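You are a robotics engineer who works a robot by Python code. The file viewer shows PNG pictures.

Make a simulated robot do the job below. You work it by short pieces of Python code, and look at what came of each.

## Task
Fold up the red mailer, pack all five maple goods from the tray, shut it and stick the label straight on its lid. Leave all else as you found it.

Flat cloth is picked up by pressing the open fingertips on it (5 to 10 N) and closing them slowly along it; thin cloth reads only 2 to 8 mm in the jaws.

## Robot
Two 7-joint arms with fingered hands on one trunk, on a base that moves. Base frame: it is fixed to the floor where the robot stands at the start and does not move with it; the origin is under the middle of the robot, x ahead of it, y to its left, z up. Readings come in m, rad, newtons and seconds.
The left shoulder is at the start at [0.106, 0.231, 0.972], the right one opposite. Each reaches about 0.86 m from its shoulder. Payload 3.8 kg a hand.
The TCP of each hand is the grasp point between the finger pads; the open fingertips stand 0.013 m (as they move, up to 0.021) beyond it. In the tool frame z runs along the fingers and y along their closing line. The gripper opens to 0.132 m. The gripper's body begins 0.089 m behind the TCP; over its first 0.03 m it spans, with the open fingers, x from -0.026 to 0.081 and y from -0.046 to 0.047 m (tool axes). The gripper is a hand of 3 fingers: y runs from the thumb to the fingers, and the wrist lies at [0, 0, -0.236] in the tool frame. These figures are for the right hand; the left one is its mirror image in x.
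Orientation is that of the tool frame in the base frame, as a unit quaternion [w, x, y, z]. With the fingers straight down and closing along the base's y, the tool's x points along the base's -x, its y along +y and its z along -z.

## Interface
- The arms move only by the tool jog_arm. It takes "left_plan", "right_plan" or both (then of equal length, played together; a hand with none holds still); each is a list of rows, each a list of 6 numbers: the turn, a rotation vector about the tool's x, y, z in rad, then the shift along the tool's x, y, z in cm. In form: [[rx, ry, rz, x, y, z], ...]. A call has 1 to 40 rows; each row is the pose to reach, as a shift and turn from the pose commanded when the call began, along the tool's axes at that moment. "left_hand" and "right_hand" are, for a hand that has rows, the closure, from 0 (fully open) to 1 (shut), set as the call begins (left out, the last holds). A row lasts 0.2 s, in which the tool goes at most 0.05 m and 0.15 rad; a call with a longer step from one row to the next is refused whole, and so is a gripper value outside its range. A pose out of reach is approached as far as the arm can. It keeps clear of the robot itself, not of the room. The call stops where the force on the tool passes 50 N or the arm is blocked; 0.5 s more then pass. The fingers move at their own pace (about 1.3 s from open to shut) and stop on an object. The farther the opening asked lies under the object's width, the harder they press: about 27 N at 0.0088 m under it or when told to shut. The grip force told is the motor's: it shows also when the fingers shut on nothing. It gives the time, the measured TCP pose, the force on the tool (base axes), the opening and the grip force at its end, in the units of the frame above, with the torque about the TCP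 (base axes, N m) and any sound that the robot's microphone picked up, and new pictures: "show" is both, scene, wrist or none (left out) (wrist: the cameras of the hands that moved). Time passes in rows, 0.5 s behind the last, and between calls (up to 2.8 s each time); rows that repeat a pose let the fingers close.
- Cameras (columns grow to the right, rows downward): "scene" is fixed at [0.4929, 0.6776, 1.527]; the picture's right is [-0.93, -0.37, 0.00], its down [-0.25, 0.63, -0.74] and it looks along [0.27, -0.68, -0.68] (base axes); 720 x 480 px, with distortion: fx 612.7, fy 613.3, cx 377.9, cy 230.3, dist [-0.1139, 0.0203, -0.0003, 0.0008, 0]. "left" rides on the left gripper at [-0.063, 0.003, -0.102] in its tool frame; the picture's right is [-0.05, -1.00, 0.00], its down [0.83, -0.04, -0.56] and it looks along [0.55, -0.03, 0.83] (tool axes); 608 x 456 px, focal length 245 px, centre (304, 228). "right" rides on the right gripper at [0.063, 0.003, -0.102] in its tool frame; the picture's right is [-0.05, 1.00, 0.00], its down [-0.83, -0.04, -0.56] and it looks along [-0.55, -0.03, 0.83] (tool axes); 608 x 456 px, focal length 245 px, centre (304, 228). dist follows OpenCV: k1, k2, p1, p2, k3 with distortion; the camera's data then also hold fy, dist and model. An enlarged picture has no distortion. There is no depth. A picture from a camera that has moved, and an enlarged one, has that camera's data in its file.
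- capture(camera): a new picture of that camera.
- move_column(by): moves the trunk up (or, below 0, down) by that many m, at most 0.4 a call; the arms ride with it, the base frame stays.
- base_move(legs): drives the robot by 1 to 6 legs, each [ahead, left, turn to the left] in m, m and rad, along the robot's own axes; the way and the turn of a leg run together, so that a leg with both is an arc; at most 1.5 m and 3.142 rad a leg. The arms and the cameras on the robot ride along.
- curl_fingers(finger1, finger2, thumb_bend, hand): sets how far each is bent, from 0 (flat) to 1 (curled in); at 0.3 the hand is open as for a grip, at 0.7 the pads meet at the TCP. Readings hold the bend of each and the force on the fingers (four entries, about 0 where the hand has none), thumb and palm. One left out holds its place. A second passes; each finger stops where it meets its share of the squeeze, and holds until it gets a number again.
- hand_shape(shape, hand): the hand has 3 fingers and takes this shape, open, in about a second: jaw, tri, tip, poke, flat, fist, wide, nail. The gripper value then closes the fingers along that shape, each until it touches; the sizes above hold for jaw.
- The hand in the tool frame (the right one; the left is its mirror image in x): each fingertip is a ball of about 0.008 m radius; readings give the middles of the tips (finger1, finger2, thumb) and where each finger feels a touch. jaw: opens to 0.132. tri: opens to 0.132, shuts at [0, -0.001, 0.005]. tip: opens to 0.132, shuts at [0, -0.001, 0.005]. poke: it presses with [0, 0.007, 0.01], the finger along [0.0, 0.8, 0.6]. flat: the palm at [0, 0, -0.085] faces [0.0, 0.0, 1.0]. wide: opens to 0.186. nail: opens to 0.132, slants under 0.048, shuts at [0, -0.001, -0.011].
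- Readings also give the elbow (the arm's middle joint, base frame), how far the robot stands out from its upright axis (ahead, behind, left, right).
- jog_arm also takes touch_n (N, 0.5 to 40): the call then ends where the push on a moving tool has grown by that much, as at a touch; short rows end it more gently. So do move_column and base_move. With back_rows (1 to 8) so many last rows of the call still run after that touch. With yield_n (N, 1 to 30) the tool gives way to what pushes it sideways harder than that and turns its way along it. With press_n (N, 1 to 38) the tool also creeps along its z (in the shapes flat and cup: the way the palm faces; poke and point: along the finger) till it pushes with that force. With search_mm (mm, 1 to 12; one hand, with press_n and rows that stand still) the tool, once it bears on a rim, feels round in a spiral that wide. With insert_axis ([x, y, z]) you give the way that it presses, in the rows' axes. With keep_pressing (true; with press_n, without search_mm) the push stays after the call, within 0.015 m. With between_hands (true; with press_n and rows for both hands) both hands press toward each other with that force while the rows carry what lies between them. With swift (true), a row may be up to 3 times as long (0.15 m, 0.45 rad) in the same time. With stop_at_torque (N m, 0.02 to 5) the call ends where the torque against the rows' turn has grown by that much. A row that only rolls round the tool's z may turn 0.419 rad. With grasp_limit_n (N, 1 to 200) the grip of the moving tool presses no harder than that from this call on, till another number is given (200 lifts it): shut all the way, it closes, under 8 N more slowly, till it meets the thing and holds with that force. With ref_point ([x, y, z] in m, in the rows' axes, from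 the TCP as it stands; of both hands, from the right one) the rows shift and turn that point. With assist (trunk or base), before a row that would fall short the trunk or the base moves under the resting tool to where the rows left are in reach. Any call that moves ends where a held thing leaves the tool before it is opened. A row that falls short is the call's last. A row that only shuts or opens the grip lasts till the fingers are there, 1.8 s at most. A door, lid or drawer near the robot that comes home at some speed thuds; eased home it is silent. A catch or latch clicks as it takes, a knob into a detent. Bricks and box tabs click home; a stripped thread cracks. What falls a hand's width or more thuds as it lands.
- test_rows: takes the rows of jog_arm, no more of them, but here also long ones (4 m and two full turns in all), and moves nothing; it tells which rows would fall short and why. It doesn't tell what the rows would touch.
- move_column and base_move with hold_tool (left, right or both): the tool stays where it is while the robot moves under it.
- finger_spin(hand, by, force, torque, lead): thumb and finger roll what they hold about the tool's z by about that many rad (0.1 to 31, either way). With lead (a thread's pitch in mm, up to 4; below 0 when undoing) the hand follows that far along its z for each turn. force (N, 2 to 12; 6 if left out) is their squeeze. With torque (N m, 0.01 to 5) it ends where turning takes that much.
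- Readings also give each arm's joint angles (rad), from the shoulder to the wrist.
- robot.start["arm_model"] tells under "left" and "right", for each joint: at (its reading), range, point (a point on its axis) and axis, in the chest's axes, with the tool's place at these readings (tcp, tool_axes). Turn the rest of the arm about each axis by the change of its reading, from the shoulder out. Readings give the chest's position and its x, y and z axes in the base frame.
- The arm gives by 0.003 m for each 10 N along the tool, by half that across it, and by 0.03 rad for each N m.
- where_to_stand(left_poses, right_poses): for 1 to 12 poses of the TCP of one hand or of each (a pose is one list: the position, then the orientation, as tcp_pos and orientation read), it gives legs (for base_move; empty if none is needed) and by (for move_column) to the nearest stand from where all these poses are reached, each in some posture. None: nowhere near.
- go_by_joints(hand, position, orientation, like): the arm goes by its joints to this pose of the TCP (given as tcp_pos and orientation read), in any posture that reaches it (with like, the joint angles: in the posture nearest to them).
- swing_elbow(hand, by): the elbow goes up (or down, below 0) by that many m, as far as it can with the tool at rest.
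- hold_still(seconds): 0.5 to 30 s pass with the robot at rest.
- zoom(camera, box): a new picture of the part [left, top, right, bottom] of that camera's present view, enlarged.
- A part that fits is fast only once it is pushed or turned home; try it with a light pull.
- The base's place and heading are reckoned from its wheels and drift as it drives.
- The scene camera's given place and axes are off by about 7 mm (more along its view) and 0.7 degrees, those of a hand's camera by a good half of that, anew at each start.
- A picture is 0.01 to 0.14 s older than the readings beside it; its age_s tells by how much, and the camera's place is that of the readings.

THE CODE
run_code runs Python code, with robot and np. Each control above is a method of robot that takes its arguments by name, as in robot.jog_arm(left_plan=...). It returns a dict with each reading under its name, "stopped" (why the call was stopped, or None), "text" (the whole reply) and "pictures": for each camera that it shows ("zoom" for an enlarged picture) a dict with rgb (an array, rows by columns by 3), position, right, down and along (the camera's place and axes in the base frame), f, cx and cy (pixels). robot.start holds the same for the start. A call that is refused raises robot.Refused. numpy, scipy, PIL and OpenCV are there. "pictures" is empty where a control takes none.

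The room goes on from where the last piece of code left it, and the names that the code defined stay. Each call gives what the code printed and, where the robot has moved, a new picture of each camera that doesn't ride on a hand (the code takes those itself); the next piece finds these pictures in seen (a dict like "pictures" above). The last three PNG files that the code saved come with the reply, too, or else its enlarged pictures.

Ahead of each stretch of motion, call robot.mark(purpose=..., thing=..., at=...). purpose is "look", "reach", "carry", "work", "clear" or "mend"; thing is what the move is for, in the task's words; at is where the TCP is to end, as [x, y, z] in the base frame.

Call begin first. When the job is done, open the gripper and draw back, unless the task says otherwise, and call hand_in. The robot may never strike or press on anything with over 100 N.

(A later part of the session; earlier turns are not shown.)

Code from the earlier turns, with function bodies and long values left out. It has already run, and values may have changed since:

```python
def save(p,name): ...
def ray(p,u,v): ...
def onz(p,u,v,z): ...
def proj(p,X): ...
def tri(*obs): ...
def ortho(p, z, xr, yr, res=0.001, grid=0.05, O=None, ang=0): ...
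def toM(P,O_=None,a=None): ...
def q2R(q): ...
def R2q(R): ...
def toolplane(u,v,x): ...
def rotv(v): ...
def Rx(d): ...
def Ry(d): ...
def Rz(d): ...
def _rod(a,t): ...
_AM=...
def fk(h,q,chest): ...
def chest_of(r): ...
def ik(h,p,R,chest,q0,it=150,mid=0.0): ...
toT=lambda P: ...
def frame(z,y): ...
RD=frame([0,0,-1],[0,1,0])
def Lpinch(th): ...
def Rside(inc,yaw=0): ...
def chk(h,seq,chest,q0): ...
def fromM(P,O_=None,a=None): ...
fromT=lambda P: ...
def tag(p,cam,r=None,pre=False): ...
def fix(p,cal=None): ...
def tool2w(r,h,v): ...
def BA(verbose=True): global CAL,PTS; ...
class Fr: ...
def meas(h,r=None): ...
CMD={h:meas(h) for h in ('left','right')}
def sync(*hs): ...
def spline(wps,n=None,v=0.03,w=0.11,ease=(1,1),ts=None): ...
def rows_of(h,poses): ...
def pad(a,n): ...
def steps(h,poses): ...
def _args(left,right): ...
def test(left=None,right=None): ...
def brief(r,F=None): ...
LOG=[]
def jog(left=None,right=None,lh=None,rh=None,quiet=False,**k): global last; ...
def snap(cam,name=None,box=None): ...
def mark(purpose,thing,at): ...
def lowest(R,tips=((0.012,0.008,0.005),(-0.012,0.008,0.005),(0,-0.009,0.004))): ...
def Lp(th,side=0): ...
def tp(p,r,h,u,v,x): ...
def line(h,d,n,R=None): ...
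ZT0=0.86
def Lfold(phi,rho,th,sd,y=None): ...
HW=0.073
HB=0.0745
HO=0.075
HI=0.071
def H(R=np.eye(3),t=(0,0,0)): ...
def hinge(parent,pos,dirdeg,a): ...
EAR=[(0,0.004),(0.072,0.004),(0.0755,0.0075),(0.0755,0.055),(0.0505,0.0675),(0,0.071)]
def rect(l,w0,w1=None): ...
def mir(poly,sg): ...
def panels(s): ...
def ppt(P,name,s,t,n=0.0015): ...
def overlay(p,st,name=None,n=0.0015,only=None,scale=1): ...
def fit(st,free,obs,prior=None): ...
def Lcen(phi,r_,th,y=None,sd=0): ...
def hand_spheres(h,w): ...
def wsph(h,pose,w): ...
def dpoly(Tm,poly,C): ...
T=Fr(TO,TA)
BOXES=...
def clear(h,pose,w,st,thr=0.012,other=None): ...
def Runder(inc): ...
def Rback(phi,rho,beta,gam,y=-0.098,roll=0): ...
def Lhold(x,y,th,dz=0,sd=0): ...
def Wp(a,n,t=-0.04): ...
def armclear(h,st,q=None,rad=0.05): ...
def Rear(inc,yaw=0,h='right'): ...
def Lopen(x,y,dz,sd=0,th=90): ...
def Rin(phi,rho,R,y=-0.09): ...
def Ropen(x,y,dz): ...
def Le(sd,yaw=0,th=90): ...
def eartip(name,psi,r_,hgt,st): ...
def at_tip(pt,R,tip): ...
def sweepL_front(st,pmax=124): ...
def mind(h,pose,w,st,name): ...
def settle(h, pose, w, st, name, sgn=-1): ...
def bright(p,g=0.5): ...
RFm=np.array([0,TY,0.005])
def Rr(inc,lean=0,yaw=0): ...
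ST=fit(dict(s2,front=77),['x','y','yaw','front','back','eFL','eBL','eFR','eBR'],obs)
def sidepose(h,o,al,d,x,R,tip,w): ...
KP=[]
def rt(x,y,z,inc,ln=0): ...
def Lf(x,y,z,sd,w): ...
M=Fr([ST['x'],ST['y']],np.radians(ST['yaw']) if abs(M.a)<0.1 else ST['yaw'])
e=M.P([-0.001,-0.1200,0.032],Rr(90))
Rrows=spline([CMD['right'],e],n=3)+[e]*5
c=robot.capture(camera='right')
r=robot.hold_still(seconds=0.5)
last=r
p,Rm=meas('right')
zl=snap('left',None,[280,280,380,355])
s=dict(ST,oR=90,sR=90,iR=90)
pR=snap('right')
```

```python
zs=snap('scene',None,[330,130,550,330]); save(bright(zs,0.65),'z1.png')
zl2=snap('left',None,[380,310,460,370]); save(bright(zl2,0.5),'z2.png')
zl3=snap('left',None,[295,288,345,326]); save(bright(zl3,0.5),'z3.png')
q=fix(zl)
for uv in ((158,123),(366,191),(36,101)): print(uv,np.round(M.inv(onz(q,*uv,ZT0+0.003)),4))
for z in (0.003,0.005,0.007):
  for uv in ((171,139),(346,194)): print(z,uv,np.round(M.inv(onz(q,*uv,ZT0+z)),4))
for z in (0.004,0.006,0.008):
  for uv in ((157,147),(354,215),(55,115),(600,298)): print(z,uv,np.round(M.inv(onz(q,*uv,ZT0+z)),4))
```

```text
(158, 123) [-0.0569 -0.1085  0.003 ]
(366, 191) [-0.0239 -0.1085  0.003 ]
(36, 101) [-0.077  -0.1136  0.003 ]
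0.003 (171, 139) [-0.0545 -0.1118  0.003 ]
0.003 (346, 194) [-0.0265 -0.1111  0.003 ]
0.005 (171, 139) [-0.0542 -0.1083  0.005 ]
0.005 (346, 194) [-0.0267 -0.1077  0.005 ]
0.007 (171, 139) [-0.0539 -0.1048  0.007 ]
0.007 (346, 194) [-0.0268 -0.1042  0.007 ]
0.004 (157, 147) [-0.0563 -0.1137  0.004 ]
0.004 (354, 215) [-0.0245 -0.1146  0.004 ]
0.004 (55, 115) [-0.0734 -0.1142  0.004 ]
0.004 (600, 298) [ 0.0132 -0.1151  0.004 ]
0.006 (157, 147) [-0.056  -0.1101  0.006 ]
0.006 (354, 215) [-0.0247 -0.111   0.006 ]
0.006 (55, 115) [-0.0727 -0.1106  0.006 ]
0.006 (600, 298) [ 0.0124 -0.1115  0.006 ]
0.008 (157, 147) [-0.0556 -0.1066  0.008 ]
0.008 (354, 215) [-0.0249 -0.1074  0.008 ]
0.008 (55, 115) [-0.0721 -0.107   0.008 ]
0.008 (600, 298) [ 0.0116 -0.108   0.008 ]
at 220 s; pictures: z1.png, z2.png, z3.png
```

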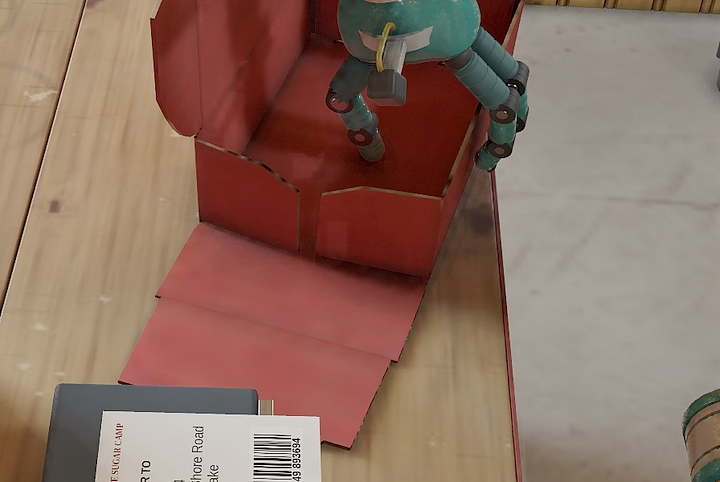

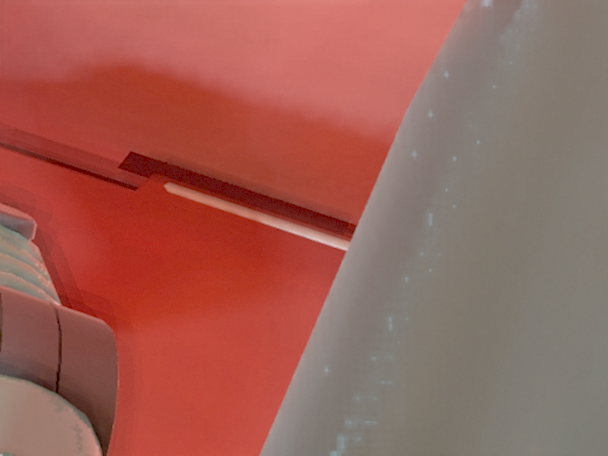

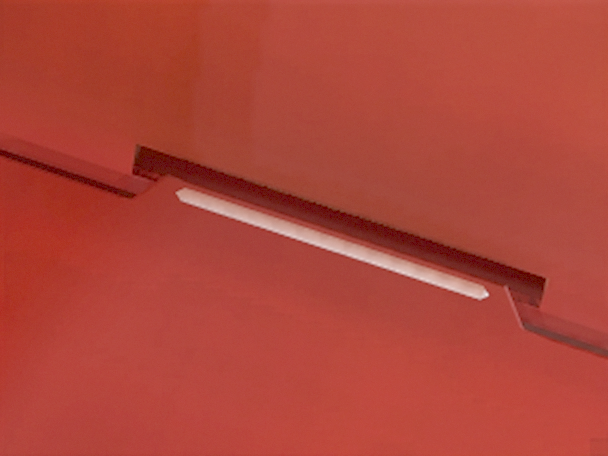

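```python
obs=[(zs,155,297,'oL',HO,-0.0808,0.0015),(zs,398,362,'oL',HO,0.0808,0.0015),(zs,119,382,'iL',HI,-0.0737,0.0015),(zs,350,447,'iL',HI,0.0737,0.0015),
(zs,200,222,'oL',0,-0.0808,0.0015),(zs,427,282,'oL',0,0.0808,0.0015),(zs,443,198,'front',HW,-0.1218,0),
(zl,158,123,'base',-0.0583,-0.1147,0.0015),(zl,366,191,'base',-0.026,-0.1147,0.0015)]
ST.update(oR=90,sR=90,iR=90)
ST.update(fit(ST,['x','y','yaw','front'],obs))
M=Fr([ST['x'],ST['y']],np.radians(ST['yaw']))
print('T',np.round(T.inv(M.O),4),np.degrees(M.a-T.a))
print(KP)
print(np.round(_AM['left']['rg'],2)); print(np.round(_AM['right']['rg'],2))
print(BOXES)
```

```text
{'x': 0.6802, 'y': -0.1402, 'yaw': 0.4, 'front': 88.0} res mm [ 0.3 -1.2 -0.1 -0.7 -0.5 -0.6  0.6  0.9 -1.9  0.7  0.8  0.   0.  -0.1  0.4 -0.2 -0.2 -0.5]
T [ 0.0906 -0.5127  0.    ] -15.860971488237057
[(array([ 0.6157, -0.4183,  0.8094]), array([[-0.9998,  0.0103,  0.0172],
       [ 0.0201,  0.5149,  0.857 ],
       [ 0.    ,  0.8572, -0.515 ]])), (array([ 0.6168, -0.4128,  0.8684]), array([[-0.9998,  0.0121,  0.016 ],
       [ 0.0201,  0.6017,  0.7985],
       [ 0.    ,  0.7986, -0.6018]])), (array([ 0.6273, -0.3864,  0.9259]), array([[-0.9998,  0.0151,  0.0132],
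       [ 0.0201,  0.7546,  0.6559],
       [ 0.    ,  0.6561, -0.7547]])), (array([ 0.6481, -0.346 ,  0.9655]), array([[-0.9998,  0.018 ,  0.0088],
       [ 0.0201,  0.8986,  0.4383],
       [ 0.    ,  0.4384, -0.8988]])), (array([ 0.6642, -0.2954,  0.979 ]), array([[-0.9998,  0.0191,  0.0062],
       [ 0.0201,  0.9509,  0.309 ],
       [ 0.    ,  0.309 , -0.9511]])), (array([ 0.6687, -0.2697,  0.9771]), array([[-0.9998,  0.0196,  0.0042],
       [ 0.0201,  0.978 ,  0.2079],
       [ 0.    ,  0.2079, -0.9781]])), (array([ 0.6701, -0.2485,  0.9595]), array([[-0.9998,  0.02  ,  0.0017],
       [ 0.0201,  0.996 ,  0.0871],
       [ 0.    ,  0.0872, -0.9962]])), (array([ 0.6702, -0.2445,  0.9404]), array([[-0.9998,  0.0201,  0.0004],
       [ 0.0201,  0.9996,  0.0174],
       [ 0.    ,  0.0175, -0.9998]])), (array([ 0.6701, -0.2493,  0.9234]), array([[-0.9998,  0.0201,  0.    ],
       [ 0.0201,  0.9998,  0.    ],
       [ 0.    ,  0.    , -1.    ]]))]
[[-1.15  2.97]
 [-0.4   2.57]
 [-2.57  2.57]
 [ 0.03  2.51]
 [-2.86  2.86]
 [-2.01  2.01]
 [-3.    3.  ]]
[[-1.15  2.97]
 [-0.4   2.57]
 [-2.57  2.57]
 [ 0.03  2.51]
 [-2.86  2.86]
 [-2.01  2.01]
 [-3.    3.  ]]
{'table': ((-0.002, -1.025, -0.12), (0.65, 0, 0)), 'disp': ((0.112, -0.21, 0), (0.262, -0.083, 0.078)), 'tray': ((0.285, -0.995, 0), (0.615, -0.8, 0.04))}
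at 220 s; pictures: none, as the robot has not moved
```

```python
M_old=Fr([0.6774840980212432,-0.1299332213228927],np.radians(-1.14968871812968))
for r_ in LOG[-14:]:
    p,R=meas('right',r_); print(r_['time_s'],np.round(M_old.inv(p),3),np.round(M_old.R.T@R[:,2],2),np.round(r_['right_joint angles'],2),np.round(M_old.R.T@np.array(r_['right_ft_force']),1))
Sy=np.diag([1,-1,1]); Sx=np.diag([-1,1,1])
KL=[(Sy@M_old.inv(p),Sy@M_old.R.T@R@Sx) for p,R in KP]   # in box coordinates
def boxframe(tx,ty,dyaw): 
    o=T.p([tx,ty,0]); return Fr(o[:2],T.a+np.radians(dyaw))
ch=chest_of(last)
for (tx,ty,dy) in ((0.092,-0.537,17.4),(0.092,-0.58,17.4)):
    M2=boxframe(tx,ty,dy)
    for nm,q0 in (('same',last['left_joint angles']),('mirror',[1.0,0.9,-0.9,2.0,1.4,-0.9,0.1])):
        q=np.array(q0); print(tx,ty,dy,nm)
        seq=KL[::-1] if nm=='same' else KL
        if nm=='same':
            for a in (30,60,90):
                q,e,_=ik('left',*M2.P([0,0.12,0.12],Rz(a-17)@Lp(90)),ch,q)
        for p,R in seq:
            q,e,pts=ik('left',*M2.P(p,R),ch,q); print('  ',np.round(p,3),np.round(q,2),round(e,4))
```

```text
178.0 [ 0.011 -0.057  0.054] [-0.    0.05 -1.  ] [ 1.53  0.72 -1.    1.81  1.42 -1.72  0.09] [-0.2 -0.3  0.4]
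182.5 [ 0.12  -0.225  0.037] [-0.    0.31 -0.95] [ 1.16  1.24 -0.73  1.8   1.58 -1.4  -0.5 ] [ 0.5  0.1 -0.5]
185.6 [ 0.018 -0.142  0.043] [ 0.16  0.29 -0.94] [ 1.22  1.1  -0.82  2.23  1.25 -1.46  0.13] [-0.7 -1.3 -0.5]
190.5 [-0.133 -0.224  0.041] [-0.23  0.32 -0.92] [ 0.61  0.76 -0.09  2.51  1.54 -2.    0.1 ] [ 0.1 -0.2 -0.5]
193.5 [-0.022 -0.143  0.042] [-0.16  0.3  -0.94] [ 1.05  0.92 -0.55  2.1   1.49 -1.69 -0.12] [ 0.8 -0.8 -0.1]
195.4 [-0.039 -0.237  0.049] [-0.1   0.39 -0.92] [ 0.66  1.23 -0.22  2.33  1.6  -1.52 -0.2 ] [ 0.8  0.6 -0.2]
198.7 [-0.055 -0.289 -0.063] [ 0.    0.87 -0.49] [-0.12  0.75  0.2   2.04  1.77 -1.2  -1.29] [ 0.1  0.4 -0.6]
202.8 [-0.012 -0.169  0.12 ] [ 0.    0.32 -0.95] [ 1.17  1.1  -0.48  2.24  1.59 -1.68  0.03] [-0.7 -0.8  0.2]
205.2 [-0.008 -0.115  0.086] [ 0.    0.04 -1.  ] [ 1.54  0.9  -0.96  2.02  1.54 -1.74  0.16] [-1.4 -0.1  4.6]
207.4 [-0.005 -0.118  0.063] [ 0.01  0.04 -1.  ] [ 1.49  0.91 -0.98  2.02  1.49 -1.7   0.14] [-0.5  2.4 16.3]
210.8 [-0.005 -0.122  0.064] [ 0.    0.01 -1.  ] [ 1.51  0.9  -0.99  2.02  1.5  -1.73  0.15] [-0.3  0.3  0.5]
212.7 [-0.006 -0.122  0.061] [-0.    0.01 -1.  ] [ 1.5   0.9  -0.99  2.02  1.5  -1.73  0.15] [0.3 0.6 1.5]
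215.8 [-0.001 -0.139  0.037] [ 0.    0.02 -1.  ] [ 1.44  0.95 -1.    2.04  1.45 -1.69  0.09] [0.4 1.7 1. ]
218.6 [ 0.002 -0.139  0.035] [ 0.    0.01 -1.  ] [ 1.44  0.95 -1.    2.03  1.44 -1.68  0.08] [-0.4 -1.4  0.5]
0.092 -0.537 17.4 same
   [-0.005  0.119  0.063] [ 2.57  0.72 -2.34  1.96 -0.9   0.74  2.98] 0.0
   [-0.005  0.115  0.08 ] [ 2.59  0.75 -2.32  1.96 -0.88  0.77  2.96] 0.0
   [-0.005  0.119  0.099] [ 2.62  0.84 -2.32  2.   -0.88  0.75  2.93] 0.0
   [-0.006  0.14   0.117] [ 2.66  1.01 -2.35  2.11 -0.92  0.68  2.88] 0.0001
   [-0.01   0.166  0.119] [ 2.68  1.18 -2.41  2.2  -0.98  0.62  2.83] 0.0001
   [-0.025  0.217  0.106] [ 2.71  1.47 -2.56  2.34 -1.11  0.56  2.73] 0.0
   [-0.045  0.257  0.066] [ 2.46  1.86 -2.55  2.4  -1.09  0.47  2.31] 0.0001
   [-0.055  0.284  0.008] [ 1.99  1.84 -2.48  2.28 -0.05  0.35  1.  ] 0.0001
   [-0.056  0.29  -0.051] [ 1.52  1.66 -2.23  2.11  0.54  0.5   0.31] 0.0002
0.092 -0.537 17.4 mirror
   [-0.056  0.29  -0.051] [-0.03  1.4  -0.29  2.09  2.33 -0.59 -1.57] 0.0002
   [-0.055  0.284  0.008] [-0.08  1.67 -0.16  2.25  2.38 -0.49 -1.38] 0.0
   [-0.045  0.257  0.066] [ 0.27  1.76 -0.17  2.38  1.96 -0.66 -0.65] 0.0
   [-0.025  0.217  0.106] [ 1.02  1.42 -0.5   2.34  1.7  -1.29 -0.14] 0.0
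   [-0.01   0.166  0.119] [ 1.33  1.15 -0.69  2.2   1.63 -1.55  0.03] 0.0
   [-0.006  0.14   0.117] [ 1.46  1.02 -0.79  2.11  1.59 -1.66  0.1 ] 0.0001
   [-0.005  0.119  0.099] [ 1.54  0.88 -0.9   2.    1.55 -1.75  0.14] 0.0001
   [-0.005  0.115  0.08 ] [ 1.55  0.83 -0.96  1.96  1.51 -1.77  0.15] 0.0
   [-0.005  0.119  0.063] [ 1.52  0.83 -0.99  1.96  1.48 -1.76  0.14] 0.0
0.092 -0.58 17.4 same
   [-0.005  0.119  0.063] [ 2.58  0.6  -2.32  1.88 -0.8   0.73  2.98] 0.0002
   [-0.005  0.115  0.08 ] [ 2.6   0.62 -2.3   1.88 -0.79  0.76  2.97] 0.0
   [-0.005  0.119  0.099] [ 2.64  0.71 -2.3   1.94 -0.79  0.72  2.95] 0.0
   [-0.006  0.14   0.117] [ 2.68  0.87 -2.33  2.06 -0.83  0.63  2.92] 0.0001
   [-0.01   0.166  0.119] [ 2.7   1.02 -2.39  2.18 -0.9   0.53  2.89] 0.0001
   [-0.025  0.217  0.106] [ 2.73  1.26 -2.56  2.36 -1.07  0.4   2.84] 0.0001
   [-0.045  0.257  0.066] [ 2.41  1.68 -2.52  2.46 -1.29  0.3   2.62] 0.0
   [-0.055  0.284  0.008] [ 1.38  1.78 -1.77  2.38 -0.35  0.2   1.36] 0.0001
   [-0.056  0.29  -0.051] [ 0.84  1.63 -1.39  2.2   0.12  0.28  0.74] 0.0001
0.092 -0.58 17.4 mirror
   [-0.056  0.29  -0.051] [ 0.12  1.4  -0.47  2.18  2.18 -0.46 -1.4 ] 0.0
   [-0.055  0.284  0.008] [ 0.27  1.66 -0.51  2.35  2.11 -0.37 -1.08] 0.0
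   [-0.045  0.257  0.066] [ 0.75  1.68 -0.62  2.46  1.72 -0.67 -0.35] 0.0
   [-0.025  0.217  0.106] [ 1.22  1.33 -0.7   2.36  1.63 -1.27  0.02] 0.0
   [-0.01   0.166  0.119] [ 1.47  1.07 -0.83  2.18  1.6  -1.51  0.14] 0.0
   [-0.006  0.14   0.117] [ 1.58  0.93 -0.92  2.06  1.58 -1.61  0.18] 0.0001
   [-0.005  0.119  0.099] [ 1.64  0.8  -1.01  1.94  1.56 -1.69  0.2 ] 0.0001
   [-0.005  0.115  0.08 ] [ 1.65  0.74 -1.07  1.89  1.53 -1.71  0.2 ] 0.0
   [-0.005  0.119  0.063] [ 1.63  0.74 -1.09  1.89  1.51 -1.7   0.2 ] 0.0
at 220 s; pictures: none, as the robot has not moved
```

```python
M2=boxframe(0.092,-0.545,17.4)
ST2=dict(ST,x=M2.O[0],y=M2.O[1],yaw=np.degrees(M2.a))
qL=np.array(last['left_joint angles'])
def jpath(qa,qb,st,w=0.075,n=12,h='left'):
    pa=fk(h,qa,ch)[0]; pb=fk(h,qb,ch)[0]
    for t in np.linspace(0,1,n):
        q=qa+(qb-qa)*t; p,R,pts,_=fk(h,q,ch)
        u=np.clip((p-pa)@(pb-pa)/((pb-pa)@(pb-pa)),0,1)
        print('  ',np.round(T.inv(p),3),'z',np.round(T.R.T@R[:,2],2),'dev %.2f'%np.linalg.norm(p-pa-u*(pb-pa)),'elb',np.round(T.inv(pts[3]),2),clear(h,(p,R),w,st,0.05))
for A in ([-0.0,-0.30,0.15],[0.0,-0.22,0.14]):
    q=qL.copy()
    for t in np.linspace(0,1,5)[1:]:
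        pa=meas('left')[0]*(1-t)+T.p(A)*t
        q,e,_=ik('left',pa+[0,0,0.05*np.sin(np.pi*t)],T.R@Lp(90,10+25*t),ch,q)
    qa=q; print('A',A,np.round(qa,2),e)
    pB=M2.P([-0.065,0.36,-0.02],KL[0][1])
    qb,e,_=ik('left',*pB,ch,[-0.12,0.9,0.1,2.04,1.8,-1.1,-1.29]); print('B',np.round(T.inv(pB[0]),3),np.round(qb,2),e)
    jpath(qa,qb,ST2)
```

```text
A [-0.0, -0.3, 0.15] [ 2.18  1.78 -1.88  2.19 -0.81  0.98  0.54] 0.00017573828590001643
B [-0.078 -0.221 -0.02 ] [-0.26  0.95  0.32  2.07  1.99 -1.17 -1.33] 9.600702543606434e-05
   [-0.   -0.3   0.15] z [ 0.   -0.57 -0.82] dev 0.00 elb [-0.23  0.01  0.4 ] []
   [ 0.015 -0.365  0.175] z [ 0.01 -0.77 -0.64] dev 0.07 elb [-0.21  0.01  0.39] [('dL', 'th_m', 44)]
   [ 0.04  -0.412  0.201] z [ 0.09 -0.9  -0.42] dev 0.13 elb [-0.19  0.01  0.37] [('lid', 'th_d', 44), ('dL', 'th_m', 28)]
   [ 0.076 -0.436  0.221] z [ 0.22 -0.95 -0.23] dev 0.17 elb [-0.17  0.01  0.34] [('lid', 'th_d', 10), ('dL', 'th_m', 8), ('tuck', 'th_d', 13)]
   [ 0.118 -0.434  0.222] z [ 0.39 -0.91 -0.11] dev 0.19 elb [-0.16  0.01  0.3 ] [('lid', 'th_tip', 3), ('dL', 'th_d', 6), ('tuck', 'th_tip', 10)]
   [ 0.155 -0.412  0.199] z [ 0.56 -0.82 -0.1 ] dev 0.20 elb [-0.17  0.01  0.26] [('lid', 'f2_tip', 17), ('dL', 'th_p', 14), ('tuck', 'f2_tip', 18)]
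   [ 0.175 -0.375  0.151] z [ 0.68 -0.71 -0.2 ] dev 0.19 elb [-0.19  0.01  0.22] [('lid', 'f1_d', -6), ('dL', 'f2_d', -10), ('tuck', 'f2_d', 36)]
   [ 0.168 -0.335  0.089] z [ 0.7  -0.62 -0.35] dev 0.18 elb [-0.22  0.01  0.18] [('back', 'f1_tip', 34), ('eBL', 'f1_tip', 36), ('lid', 'f1_tip', 29), ('dL', 'f1_m', -10), ('disp', 'body', 31)]
   [ 0.131 -0.298  0.028] z [ 0.62 -0.59 -0.51] dev 0.17 elb [-0.26  0.01  0.15] [('dL', 'f2_d', 44), ('oL', 'f1_tip', 38), ('sL', 'f1_tip', 39), ('iL', 'cam', 33), ('table', 'th_d', -9), ('disp', 'th_m', 8)]
   [ 0.071 -0.269 -0.016] z [ 0.49 -0.63 -0.6 ] dev 0.13 elb [-0.31  0.01  0.12] [('oL', 'f1_tip', 30), ('sL', 'f1_tip', 24), ('iL', 'f1_tip', -1), ('table', 'th_p', -11), ('disp', 'box', 47)]
   [-0.002 -0.244 -0.033] z [ 0.35 -0.72 -0.6 ] dev 0.08 elb [-0.37  0.    0.12] [('iL', 'f1_tip', 0), ('table', 'f2_tip', -6)]
   [-0.078 -0.221 -0.02 ] z [ 0.26 -0.82 -0.52] dev 0.00 elb [-0.44 -0.01  0.12] [('iL', 'f2_tip', 48)]
A [0.0, -0.22, 0.14] [ 2.16  1.91 -1.94  2.05 -0.77  1.13  0.29] 4.787241054020893e-06
B [-0.078 -0.221 -0.02 ] [-0.26  0.95  0.32  2.07  1.99 -1.17 -1.33] 9.600702543606434e-05
   [-0.   -0.22  0.14] z [ 0.   -0.57 -0.82] dev 0.00 elb [-0.27  0.03  0.39] []
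   [ 0.032 -0.287  0.166] z [ 0.07 -0.75 -0.65] dev 0.08 elb [-0.24  0.02  0.39] []
   [ 0.066 -0.341  0.191] z [ 0.16 -0.87 -0.46] dev 0.15 elb [-0.22  0.02  0.37] [('dL', 'th_tip', 7)]
   [ 0.104 -0.373  0.208] z [ 0.29 -0.92 -0.27] dev 0.20 elb [-0.2   0.02  0.35] [('lid', 'th_tip', 38), ('dL', 'th_tip', 9), ('tuck', 'th_tip', 45)]
   [ 0.143 -0.381  0.209] z [ 0.45 -0.88 -0.15] dev 0.23 elb [-0.18  0.02  0.31] [('lid', 'f2_tip', 30), ('dL', 'f1_tip', 26), ('tuck', 'f2_tip', 33)]
   [ 0.176 -0.367  0.186] z [ 0.61 -0.78 -0.13] dev 0.23 elb [-0.18  0.02  0.27] [('lid', 'f2_tip', 4), ('dL', 'f2_d', -9), ('tuck', 'f2_tip', 22)]
   [ 0.191 -0.339  0.14 ] z [ 0.71 -0.67 -0.21] dev 0.22 elb [-0.2   0.02  0.23] [('lid', 'f1_d', 31), ('dL', 'f1_m', -11)]
   [ 0.179 -0.307  0.08 ] z [ 0.72 -0.59 -0.37] dev 0.21 elb [-0.22  0.02  0.19] [('dL', 'f2_m', 19), ('iL', 'cam', 47), ('table', 'th_tip', 48), ('disp', 'body', 10)]
   [ 0.139 -0.279  0.021] z [ 0.64 -0.57 -0.52] dev 0.19 elb [-0.26  0.02  0.16] [('oL', 'f1_tip', 32), ('sL', 'f1_tip', 33), ('iL', 'f1_tip', 33), ('table', 'th_d', -10), ('disp', 'th_m', -11)]
   [ 0.076 -0.257 -0.021] z [ 0.5  -0.61 -0.61] dev 0.14 elb [-0.31  0.01  0.13] [('oL', 'f1_tip', 38), ('sL', 'f1_tip', 32), ('iL', 'f1_tip', -8), ('table', 'th_p', -11), ('disp', 'box', 44)]
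   [ 0.    -0.239 -0.035] z [ 0.36 -0.71 -0.61] dev 0.08 elb [-0.37  0.01  0.12] [('iL', 'f1_tip', 4), ('table', 'f2_tip', -8)]
   [-0.078 -0.221 -0.02 ] z [ 0.26 -0.82 -0.52] dev 0.00 elb [-0.44 -0.01  0.12] [('iL', 'f2_tip', 48)]
at 220 s; pictures: none, as the robot has not moved
```

```python
def Rl(inc,yaw=0): return Sy@Rr(inc,0,-yaw)@Sx
print(np.round(Rl(30),2))
for tx,ty,dy in ((0.092,-0.53,17),(0.07,-0.53,12),(0.055,-0.53,8),(0.055,-0.58,8),(0.045,-0.53,5)):
    M2=boxframe(tx,ty,dy)
    rows=[M.P([-0.05,0.04,0.13],Lp(95,10)),M2.P([-0.09,0.25,0.13],Rz(45)@Lp(90,0)@Rx(0)),M2.P([-0.08,0.36,0.02],Rl(35))]+[M2.P(p,R) for p,R in KL]+[M2.P([-0.003,0.1205,0.035],Rl(90))]+[M2.P([-0.003,0.1205,0.035],Rz(a)@Rl(90)) for a in (10,20,30)]
    print(tx,ty,dy); print(robot.test_rows(**_args(rows,None))['text'].split('left fingertips')[0])
```

```text
[[ 1.    0.    0.  ]
 [ 0.   -0.5  -0.87]
 [ 0.    0.87 -0.5 ]]
0.092 -0.53 17
left hand would fall short: row 15, 16 (row 15: joint 3, 7 at its end (1 is at the shoulder); short by 0.002 m and 0.052 rad; another posture of the arm reaches the last pose; with assist the robot looks for a place from which the rows are in reach)

0.07 -0.53 12
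left hand would fall short: row 16 (row 16: joint 3, 7 at its end (1 is at the shoulder); short by 0.002 m and 0.175 rad; another posture of the arm reaches the last pose; with assist the robot looks for a place from which the rows are in reach)

0.055 -0.53 8
left hand would fall short: row 16 (row 16: joint 3, 7 at its end (1 is at the shoulder); short by 0.003 m and 0.122 rad; another posture of the arm reaches the last pose; with assist the robot looks for a place from which the rows are in reach)

0.055 -0.58 8
every row is in reach

0.045 -0.53 5
left hand would fall short: row 16 (row 16: joint 3, 7 at its end (1 is at the shoulder); short by 0.002 m and 0.087 rad; another posture of the arm reaches the last pose; with assist the robot looks for a place from which the rows are in reach)
at 220 s; pictures: scene
```

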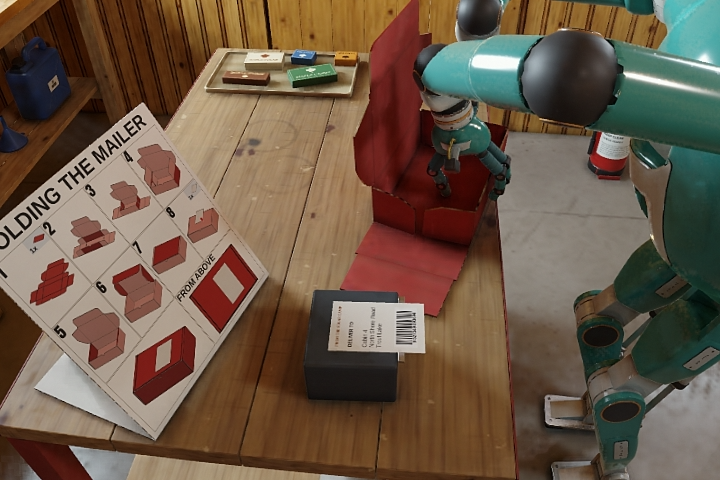

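```python
M1=M; M2=boxframe(0.06,-0.56,9)
pm,Rm=meas('right'); 
neutral=(pm+M.R@np.array([0,-0.002,0.0008]),CMD['right'][1])
rel=(M1.inv(neutral[0])+np.array([0,0.002,0]),M1.R.T@neutral[1])     # right hand in box coordinates
N=22
def sm(u): u=np.clip(u,0,1); return u*u*(3-2*u)
Rrows=[];BS=[]
for i in range(N):
    u=sm((i-6)/13)
    F=Fr(M1.O[:2]*(1-u)+M2.O[:2]*u,M1.a*(1-u)+M2.a*u); BS.append(dict(ST,x=F.O[0],y=F.O[1],yaw=np.degrees(F.a)))
    pp,RR=F.P(*rel); Rrows.append((pp+(1-u)*(M1.R@np.array([0,-0.002,0])),RR))
Rrows[0]=((CMD['right'][0]+neutral[0])/2,neutral[1])
pre=M2.P([-0.075,0.345,-0.015],Rl(33))
l0=CMD['left']
l1=(meas('left')[0]+M.R@np.array([-0.002,0,0.012]),l0[1])
l2=M.P([-0.063,0.03,0.09],Lp(103,12))
l3=M.P([-0.075,0.075,0.14],Rz(15)@Lp(95,15))
l4=M2.P([-0.085,0.23,0.13],Rl(62,-35))
l5=M2.P([-0.08,0.325,0.06],Rl(42,-8))
Lrows=[l0]+spline([l0,l1,l2,l3,l4,l5,pre],n=N-1,ts=[0.6,2.2,2.4,6.5,4,2.2],ease=(0,1))
print(steps('left',Lrows),steps('right',Rrows))
for i in range(N): print(i,np.round(T.inv(Lrows[i][0]),3),clear('left',Lrows[i],0.095,BS[i],0.02,other=(Rrows[i],0.02)))
test(Lrows,Rrows)
```

```text
(np.float64(0.03287408702525747), 0.16718127141711997) (np.float64(0.006755252619472559), 0.049967305121386106)
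0 [ 0.033 -0.48   0.027] [('base', 'th_tip', -7), ('front', 'f1_p', 11), ('table', 'th_tip', -4)]
1 [ 0.035 -0.478  0.054] []
2 [ 0.036 -0.473  0.073] []
3 [ 0.038 -0.466  0.091] []
4 [ 0.04  -0.449  0.115] []
5 [ 0.04  -0.428  0.137] []
6 [ 0.036 -0.414  0.14 ] []
7 [ 0.025 -0.404  0.14 ] []
8 [ 0.01  -0.393  0.139] []
9 [-0.009 -0.383  0.137] []
10 [-0.027 -0.373  0.136] []
11 [-0.044 -0.362  0.134] []
12 [-0.057 -0.351  0.131] []
13 [-0.064 -0.335  0.126] []
14 [-0.068 -0.311  0.113] []
15 [-0.07  -0.284  0.095] []
16 [-0.07  -0.261  0.073] []
17 [-0.07  -0.248  0.053] []
18 [-0.069 -0.24   0.031] []
19 [-0.069 -0.235  0.011] []
20 [-0.068 -0.232 -0.005] []
21 [-0.068 -0.231 -0.015] []
left 22 rows, max step 0.033 m 0.167 rad
right 22 rows, max step 0.007 m 0.050 rad
every row is in reach
left fingertips at the last pose, as now bent (base frame): [[0.446, 0.062, 0.866], [0.469, 0.07, 0.869], [0.437, 0.109, 0.797]]
right fingertips at the last pose, as now bent (base frame): [[0.695, -0.3, 0.888], [0.716, -0.29, 0.888], [0.714, -0.313, 0.891]]
at 220 s; pictures: scene
```

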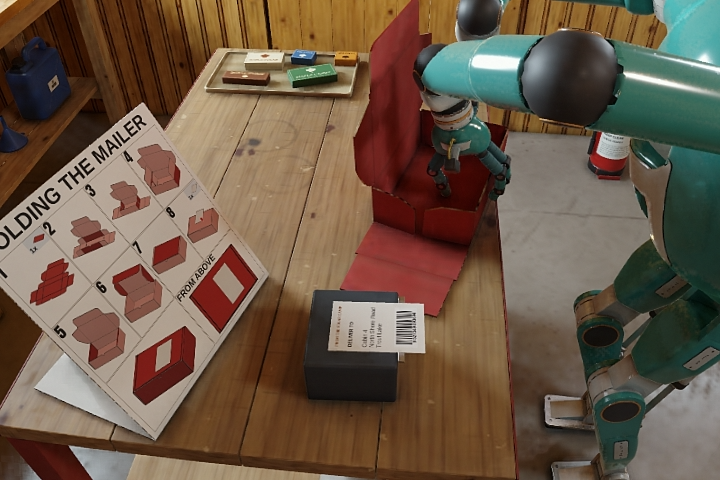

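```python
N=27
Rrows=[];BS=[]
for i in range(N):
    u=sm((i-8)/15)
    F=Fr(M1.O[:2]*(1-u)+M2.O[:2]*u,M1.a*(1-u)+M2.a*u); BS.append(dict(ST,x=F.O[0],y=F.O[1],yaw=np.degrees(F.a)))
    pp,RR=F.P(*rel); Rrows.append((pp+(1-u)*(M1.R@np.array([0,-0.002,0])),RR))
Rrows[0]=((CMD['right'][0]+neutral[0])/2,neutral[1])
Lrows=[l0,(l0[0]+[0,0,0.002],l0[1])]+spline([l0,l1,l2,l3,l4,l5,pre],n=N-2,ts=[0.8,2.4,2.4,7,4,2.2],ease=(0,1))
print(steps('left',Lrows),steps('right',Rrows))
bad=[(i,clear('left',Lrows[i],0.1,BS[i],0.012,other=(Rrows[i],0.02))) for i in range(3,N)]; bad=[b for b in bad if b[1]]; print(bad)
ymax=max(T.inv(ppt(panels(b),'iL',HI+0.003,t,0))[1] for b in BS for t in (-0.074,0.074)); print('flap max T Y',ymax)
if not bad and steps('left',Lrows)[1]<0.149 and ymax<-0.22:
    mark('carry','mailer (turn it for the left wall)',Rrows[-1][0])
    r=jog(Lrows,Rrows,lh=1-0.1/0.132)
    print(r['right_finger forces'])
    zs=snap('scene',None,[330,100,570,330]); overlay(bright(zs,0.7),BS[-1],'z1.png',n=0)
    pL=snap('left'); overlay(bright(pL,0.7),BS[-1],'z2.png',n=0)
    pR=snap('right'); overlay(bright(pR,0.7),BS[-1],'z3.png',n=0)
```

```text
(np.float64(0.029154438174275734), 0.13695788626037164) (np.float64(0.0058630442399905565), 0.043326298429533526)
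[]
flap max T Y -0.22460611381384865
t 226.4 stopped: None []
  left at [-0.2299  0.2262 -0.016 ] z [ 0.35 -0.76 -0.55] off cmd mm [-0.3 -1.5 -1. ] F [ 0.1 -0.5 -0.5] T [ 0.02 -0.02 -0.01] w 0.0998 g 0.1 q [ 1.69  1.85 -2.28  2.08 -0.02  0.68  0.78]
  right at [ 0.0338 -0.1785  0.0325] z [ 0.    0.01 -1.  ] off cmd mm [-2.1 -1.8  1.4] F [ 0.4 -0.9  0.5] T [-0.03  0.   -0.05] w 0.0127 g 27.0 q [ 1.39  1.09 -0.97  2.    1.48 -1.64 -0.53]
  >> ["left joints allow a turn about the tool's z of: [3.84, -2.269]", "right joints allow a turn about the tool's z of: [3.491, -2.443]"]
[9.1, 7.9, 0.0, 0.0, 16.9, 0.0]
at 226 s; pictures: scene, z1.png, z2.png, z3.png
```

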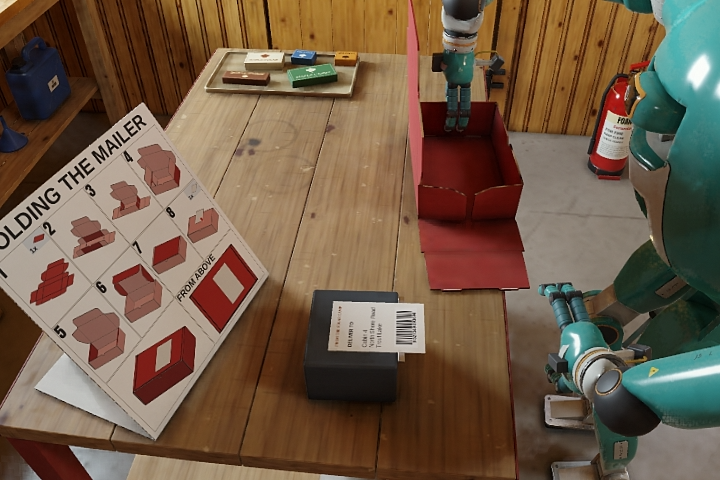

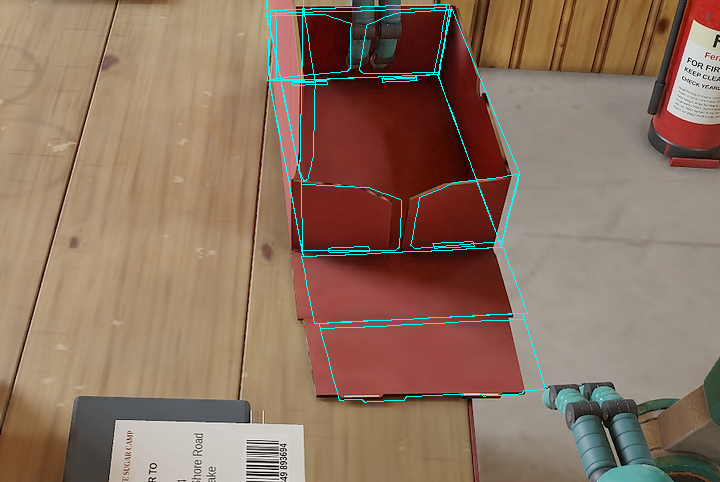

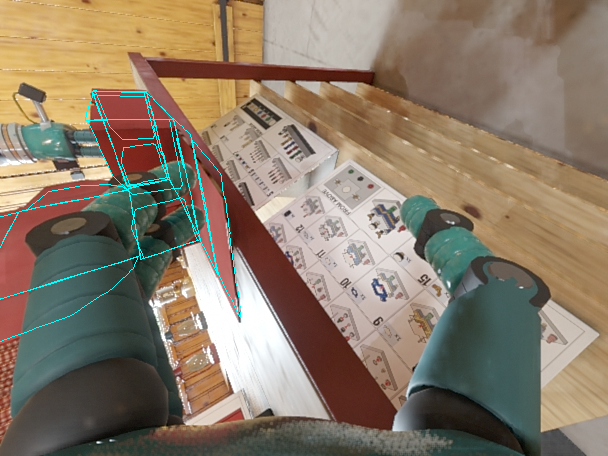

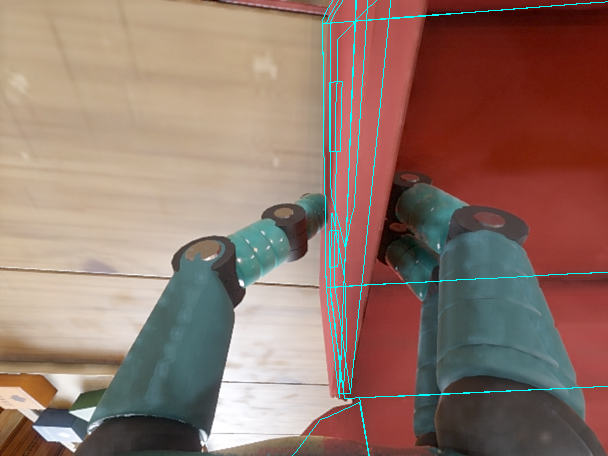

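```python
zs=snap('scene',None,[400,165,550,300]); save(bright(zs,0.65),'z1.png')
zs2=snap('scene',None,[405,85,525,165]); save(bright(zs2,0.6),'z2.png')
zl=snap('left',None,[60,40,300,340]); save(bright(zl,0.7),'z3.png')
```

```text
at 226 s; pictures: z1.png, z2.png, z3.png
```

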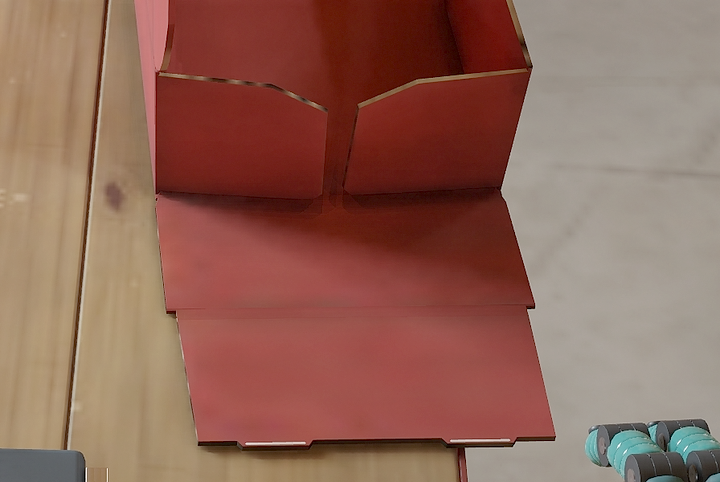

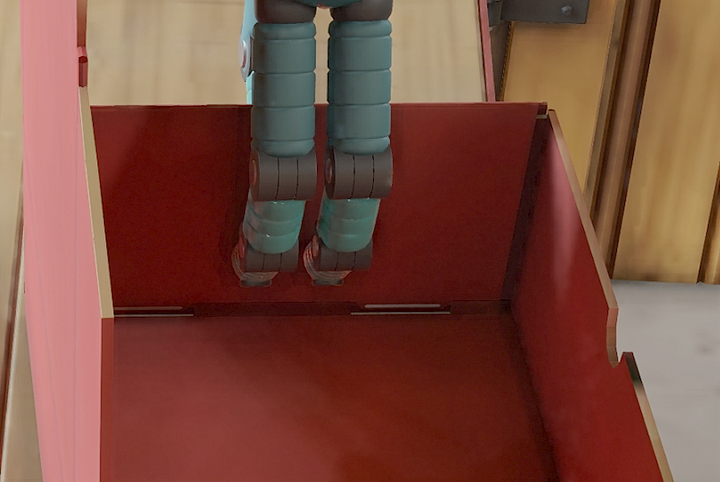

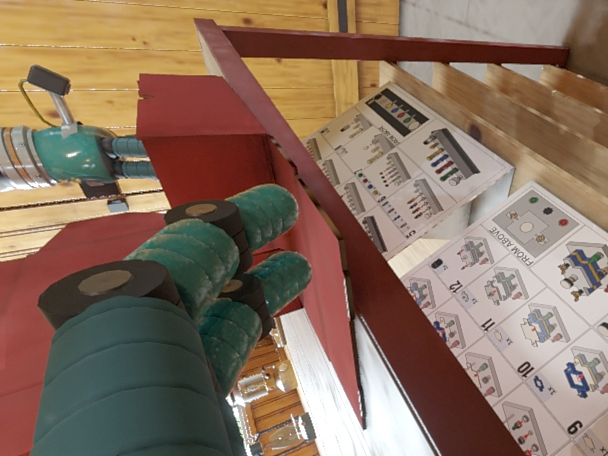

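```python
obs=[(zs,165,311,'oL',HO,-0.0808,0.0015),(zs,535,305,'oL',HO,0.0808,0.0015),(zs,197,441,'iL',HI,-0.0737,0.0015),(zs,555,436,'iL',HI,0.0737,0.0015),
(zs,156,196,'oL',0,-0.0808,0.0015),(zs,501,191,'oL',0,0.0808,0.0015),(zs,529,68,'front',HW,-0.1218,0),(zs,157,72,'back',HB,0.1205,0),
(zs,359,106,'eFL',0.0755,0.055,0),(zs,416,82,'eFL',0.0505,0.0675,0),(zs,327,110,'eBL',0.0755,-0.055,0),(zs,273,86,'eBL',0.0505,-0.0675,0),
(zs2,551,111,'front',HW,0.1218,0),(zs2,510,316,'base',-0.078,-0.116,0.0015),
(zl,365,430,'iL',HI,-0.0737,-0.0015),(zl,139,73,'front',HW,0.1218,-0.0015),(zl,222,76,'front',0,0.1218,-0.0015)]
print(mir(EAR,1)[:3],mir(EAR,-1)[:3])
s=fit(BS[-1],['x','y','yaw','front','back','eFL','eBL'],obs)
ST.update(s); M=Fr([ST['x'],ST['y']],np.radians(ST['yaw'])); print('T',np.round(T.inv(M.O),4),np.degrees(M.a-T.a))
overlay(bright(zs,0.65),s,'z1.png',n=0.0015); overlay(bright(zs2,0.6),s,'z2.png',n=0.0015); overlay(bright(zl,0.7),s,'z3.png',n=-0.0015)
for Y in (0.2,0.25,0.267,0.3,0.35):
    a=T.inv(M.p([0,Y,0]))[0]; print(Y,'edge at X',round(-a/np.cos(M.a-T.a),4))
brief(last)
q=fix(zs)
for uv in ((461,450),(463,480)): print(np.round(T.inv(onz(q,*uv,ZT0)),4))
```

```text
[(0, 0.004), (0.072, 0.004), (0.0755, 0.0075)] [(0, -0.004), (0.072, -0.004), (0.0755, -0.0075)]
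{'x': 0.6667, 'y': -0.1937, 'yaw': 22.5, 'front': 87.9, 'back': 87.7, 'eFL': 83.7, 'eBL': 81.6} res mm [ 0.4 -0.4 -0.1  0.1  0.2  0.2  0.1  0.1 -1.1  0.1  0.5  0.5  0.4 -0.1  0.1 -2.  -0.7  0.3  0.3 -0.2  0.3  0.2 -0.4 -0.2 -1.1  0.7 -0.7 -0.4  1.8  0.1  1.8
 -1.2  0.5 -0.6]
T [ 0.0625 -0.5603  0.    ] 6.1890844848703965
0.2 edge at X -0.0412
0.25 edge at X -0.0358
0.267 edge at X -0.034
0.3 edge at X -0.0304
0.35 edge at X -0.025
t 226.4 stopped: None []
  left at [-0.0952  0.3402 -0.016 ] z [ 0.04 -0.83 -0.55] off cmd mm [-0.8 -1.2 -1. ] F [-0.1 -0.5 -0.5] T [ 0.01 -0.03 -0.01] w 0.0998 g 0.1 q [ 1.69  1.85 -2.28  2.08 -0.02  0.68  0.78]
  right at [-0.0028 -0.1339  0.0325] z [ 0.01  0.01 -1.  ] off cmd mm [-2.6 -0.8  1.4] F [ 0.  -1.   0.5] T [-0.03  0.01 -0.05] w 0.0127 g 27.0 q [ 1.39  1.09 -0.97  2.    1.48 -1.64 -0.53]
[-0.0019 -0.2861  0.    ]
[-0.0016 -0.2698  0.    ]
at 226 s; pictures: z1.png, z2.png, z3.png
```

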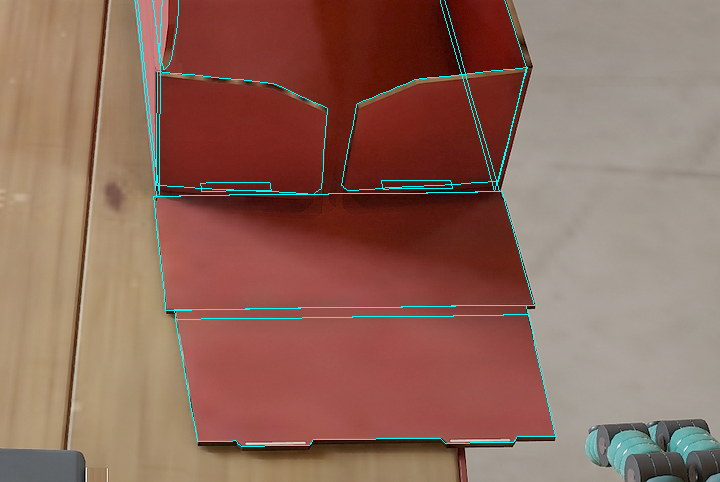

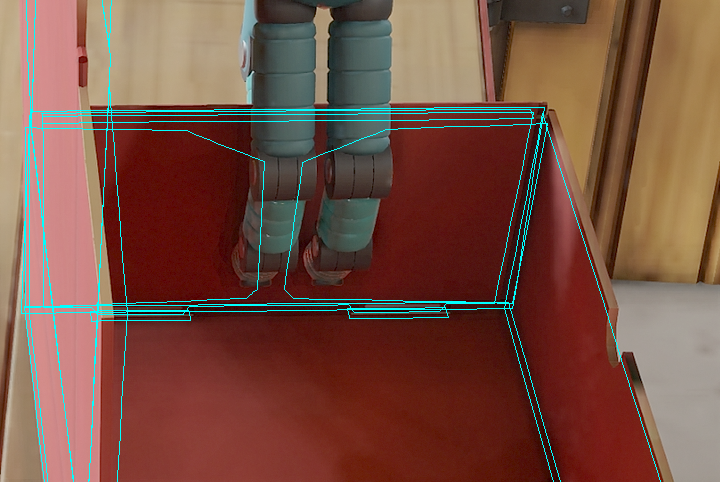

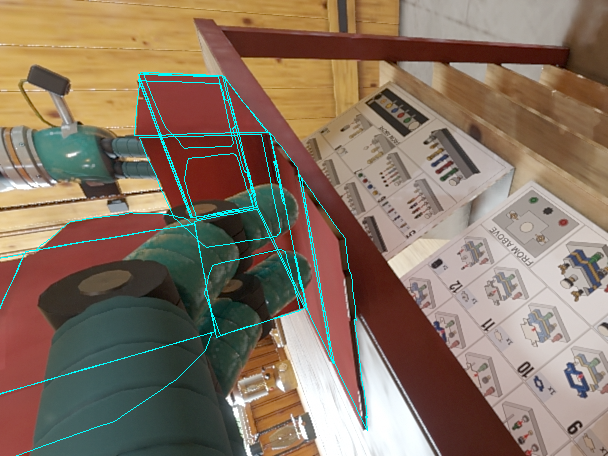

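```python
xs=[-0.068,-0.066,-0.052,-0.028,-0.01,-0.006,-0.005,-0.005,-0.004]
KLw=[M.P([x,p[1],p[2]],R) for (p,R),x in zip(KL,xs)]
def Rpress(y,dz,x=0.005): return M.P([x,y,0.003+0.0130+dz],RD)
rp=Rpress(-0.047,-0.008)
start=(KLw[0][0]+[0,0,-0.004],KLw[0][1])
Lrows=spline([CMD['left'],M.P([-0.082,0.325,-0.056],Rl(31)),start],n=12)
r0=CMD['right']
Rrows=[r0]*2+spline([r0,M.P([0.0,-0.128,0.06],RD),M.P([0.002,-0.118,0.098],RD),M.P([0.004,-0.07,0.105],RD),M.P([0.005,-0.048,0.085],RD)],n=10,ease=(1,1))
for i in range(12): print(i,np.round(M.inv(Lrows[i][0]),3),clear('left',Lrows[i],0.075,ST,0.01),'|',np.round(M.inv(Rrows[i][0]),3),clear('right',Rrows[i],0.075,ST,0.008))
print(clear('right',rp,0.075,ST,0.012))
for k in KLw: print(np.round(M.inv(k[0]),3),clear('left',k,0.075,None,0.015,other=(rp,0.075)))
test(Lrows+KLw[1:],Rrows+[rp]*8)
```

```text
0 [-0.094  0.341 -0.02 ] [] | [-0.    -0.133  0.031] []
1 [-0.092  0.34  -0.028] [] | [-0.    -0.133  0.031] []
2 [-0.09   0.338 -0.038] [] | [-0.    -0.132  0.039] []
3 [-0.088  0.334 -0.047] [] | [-0.    -0.129  0.053] []
4 [-0.085  0.331 -0.053] [] | [ 0.    -0.126  0.072] []
5 [-0.083  0.326 -0.056] [] | [ 0.001 -0.122  0.092] []
6 [-0.08   0.321 -0.056] [('table', 'box', 8)] | [ 0.002 -0.114  0.1  ] []
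7 [-0.077  0.315 -0.056] [('table', 'box', 4)] | [ 0.003 -0.096  0.103] []
8 [-0.074  0.307 -0.056] [('iL', 'f2_d', 5), ('table', 'box', 0)] | [ 0.004 -0.075  0.105] []
9 [-0.071  0.299 -0.055] [('iL', 'f2_d', -2), ('table', 'box', -3)] | [ 0.004 -0.061  0.101] []
10 [-0.069  0.293 -0.055] [('iL', 'f2_d', -7), ('table', 'box', -6)] | [ 0.005 -0.052  0.091] []
11 [-0.068  0.29  -0.055] [('iL', 'f2_d', -8), ('table', 'box', -7)] | [ 0.005 -0.048  0.085] []
[('base', 'f1_tip', -7), ('eFR', 'th_m', 8), ('eBR', 'th_m', 5), ('oR', 'th_m', 8), ('iR', 'th_m', 2), ('table', 'f1_tip', -4)]
[-0.068  0.29  -0.051] [('table', 'box', -5)]
[-0.066  0.284  0.008] []
[-0.052  0.257  0.066] []
[-0.028  0.217  0.106] []
[-0.01   0.166  0.119] []
[-0.006  0.14   0.117] []
[-0.005  0.119  0.099] []
[-0.005  0.115  0.08 ] []
[-0.004  0.119  0.063] []
left 20 rows, max step 0.065 m 0.262 rad
right 20 rows, max step 0.077 m 0.023 rad
every row is in reach
left fingertips at the last pose, as now bent (base frame): [[0.628, -0.143, 0.918], [0.65, -0.134, 0.918], [0.594, -0.03, 0.919]]
right fingertips at the last pose, as now bent (base frame): [[0.667, -0.216, 0.867], [0.689, -0.208, 0.866], [0.686, -0.231, 0.869]]
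at 226 s; pictures: scene
```

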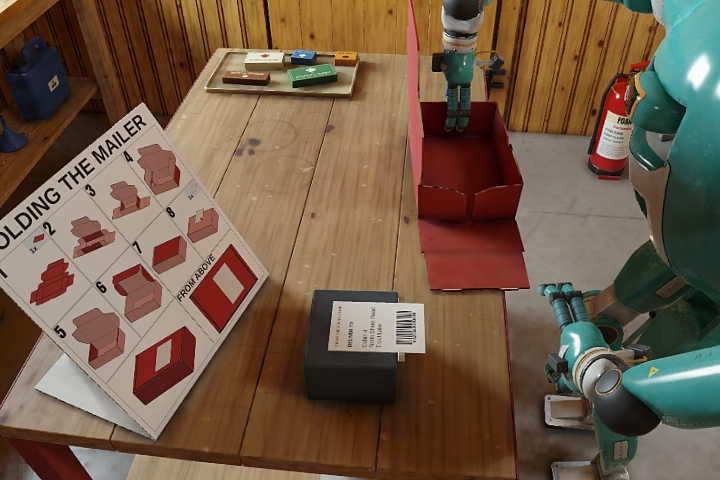

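```python
def Lk(i,x,yaw,dz=0):
    p,R=KL[i]; tip=p+R@RFm; R2=Rz(yaw)@R
    return at_tip(M.p([x,tip[1],tip[2]+dz]),R2,RFm)
yaws=[13,12,8,3,0,0,0,0,0]
xs=[-0.066,-0.064,-0.05,-0.028,-0.01,-0.006,-0.005,-0.005,-0.004]
KLw=[Lk(i,xs[i],yaws[i]) for i in range(9)]
start=Lk(0,-0.067,13,-0.016)
rp=Rpress(-0.041,-0.008)
Lrows=spline([CMD['left'],(start[0]+M.R@np.array([-0.012,0.032,0.002]),Lk(0,-0.067,10)[1]),start],n=11)
Rrows=[r0]*2+spline([r0,M.P([0.0,-0.128,0.06],RD),M.P([0.002,-0.118,0.098],RD),M.P([0.004,-0.068,0.105],RD),M.P([0.005,-0.042,0.085],RD)],n=9,ease=(1,1))
bad=[]
for i in range(11):
    c=clear('left',Lrows[i],0.075,ST,0.004)+clear('right',Rrows[i],0.075,ST,0.006)
    if c: bad.append((i,c))
print(bad,clear('left',start,0.075,ST,0.02),[clear('left',k,0.075,None,0.02,other=(rp,0.075)) for k in KLw])
print(steps('left',Lrows),steps('right',Rrows))
if not [b for b in bad if min(c[-1] for c in b[1])<1]:
    mark('reach','mailer left flap and floor',start[0])
    r=jog(Lrows,Rrows,lh=1-0.075/0.132,rh=1-0.075/0.132)
    zs2=snap('scene',None,[405,85,525,165]); save(bright(zs2,0.6),'z2.png')
    zs=snap('scene',None,[400,165,580,330]); overlay(bright(zs,0.7),ST,'z1.png',n=0.0015)
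    pR=snap('right'); overlay(bright(pR,0.6),ST,'z3.png',n=0)
```

```text
[(9, [('iL', 'f2_m', 4)]), (10, [('iL', 'f2_m', 1)])] [('iL', 'f2_m', 1), ('table', 'f2_tip', 11)] [[('table', 'f2_tip', 10)], [], [], [], [], [], [], [], []]
(np.float64(0.012159602426409184), 0.02337396129180574) (np.float64(0.02398545190379032), 0.02800553323756421)
t 229.0 stopped: None []
  left at [-0.0756  0.2889 -0.0666] z [ 0.19 -0.83 -0.52] off cmd mm [-2.4  0.  -0. ] F [-0.7  0.1  0.1] T [ 0.01 -0.   -0.02] w 0.0754 g 0.1 q [ 1.35  1.64 -2.05  2.1   0.56  0.45  0.3 ]
  right at [ 0.0042 -0.0436  0.0862] z [ 0.01  0.01 -1.  ] off cmd mm [-0.8 -1.6  1.2] F [-1.1  0.4  0.5] T [-0.01  0.    0.  ] w 0.0795 g 0.1 q [ 1.63  0.89 -1.04  1.92  1.57 -1.72 -0.29]
  >> ["left joints allow a turn about the tool's z of: [4.887, -2.967]", "right joints allow a turn about the tool's z of: [3.316, -2.618]"]
at 229 s; pictures: scene, z2.png, z1.png, z3.png
```

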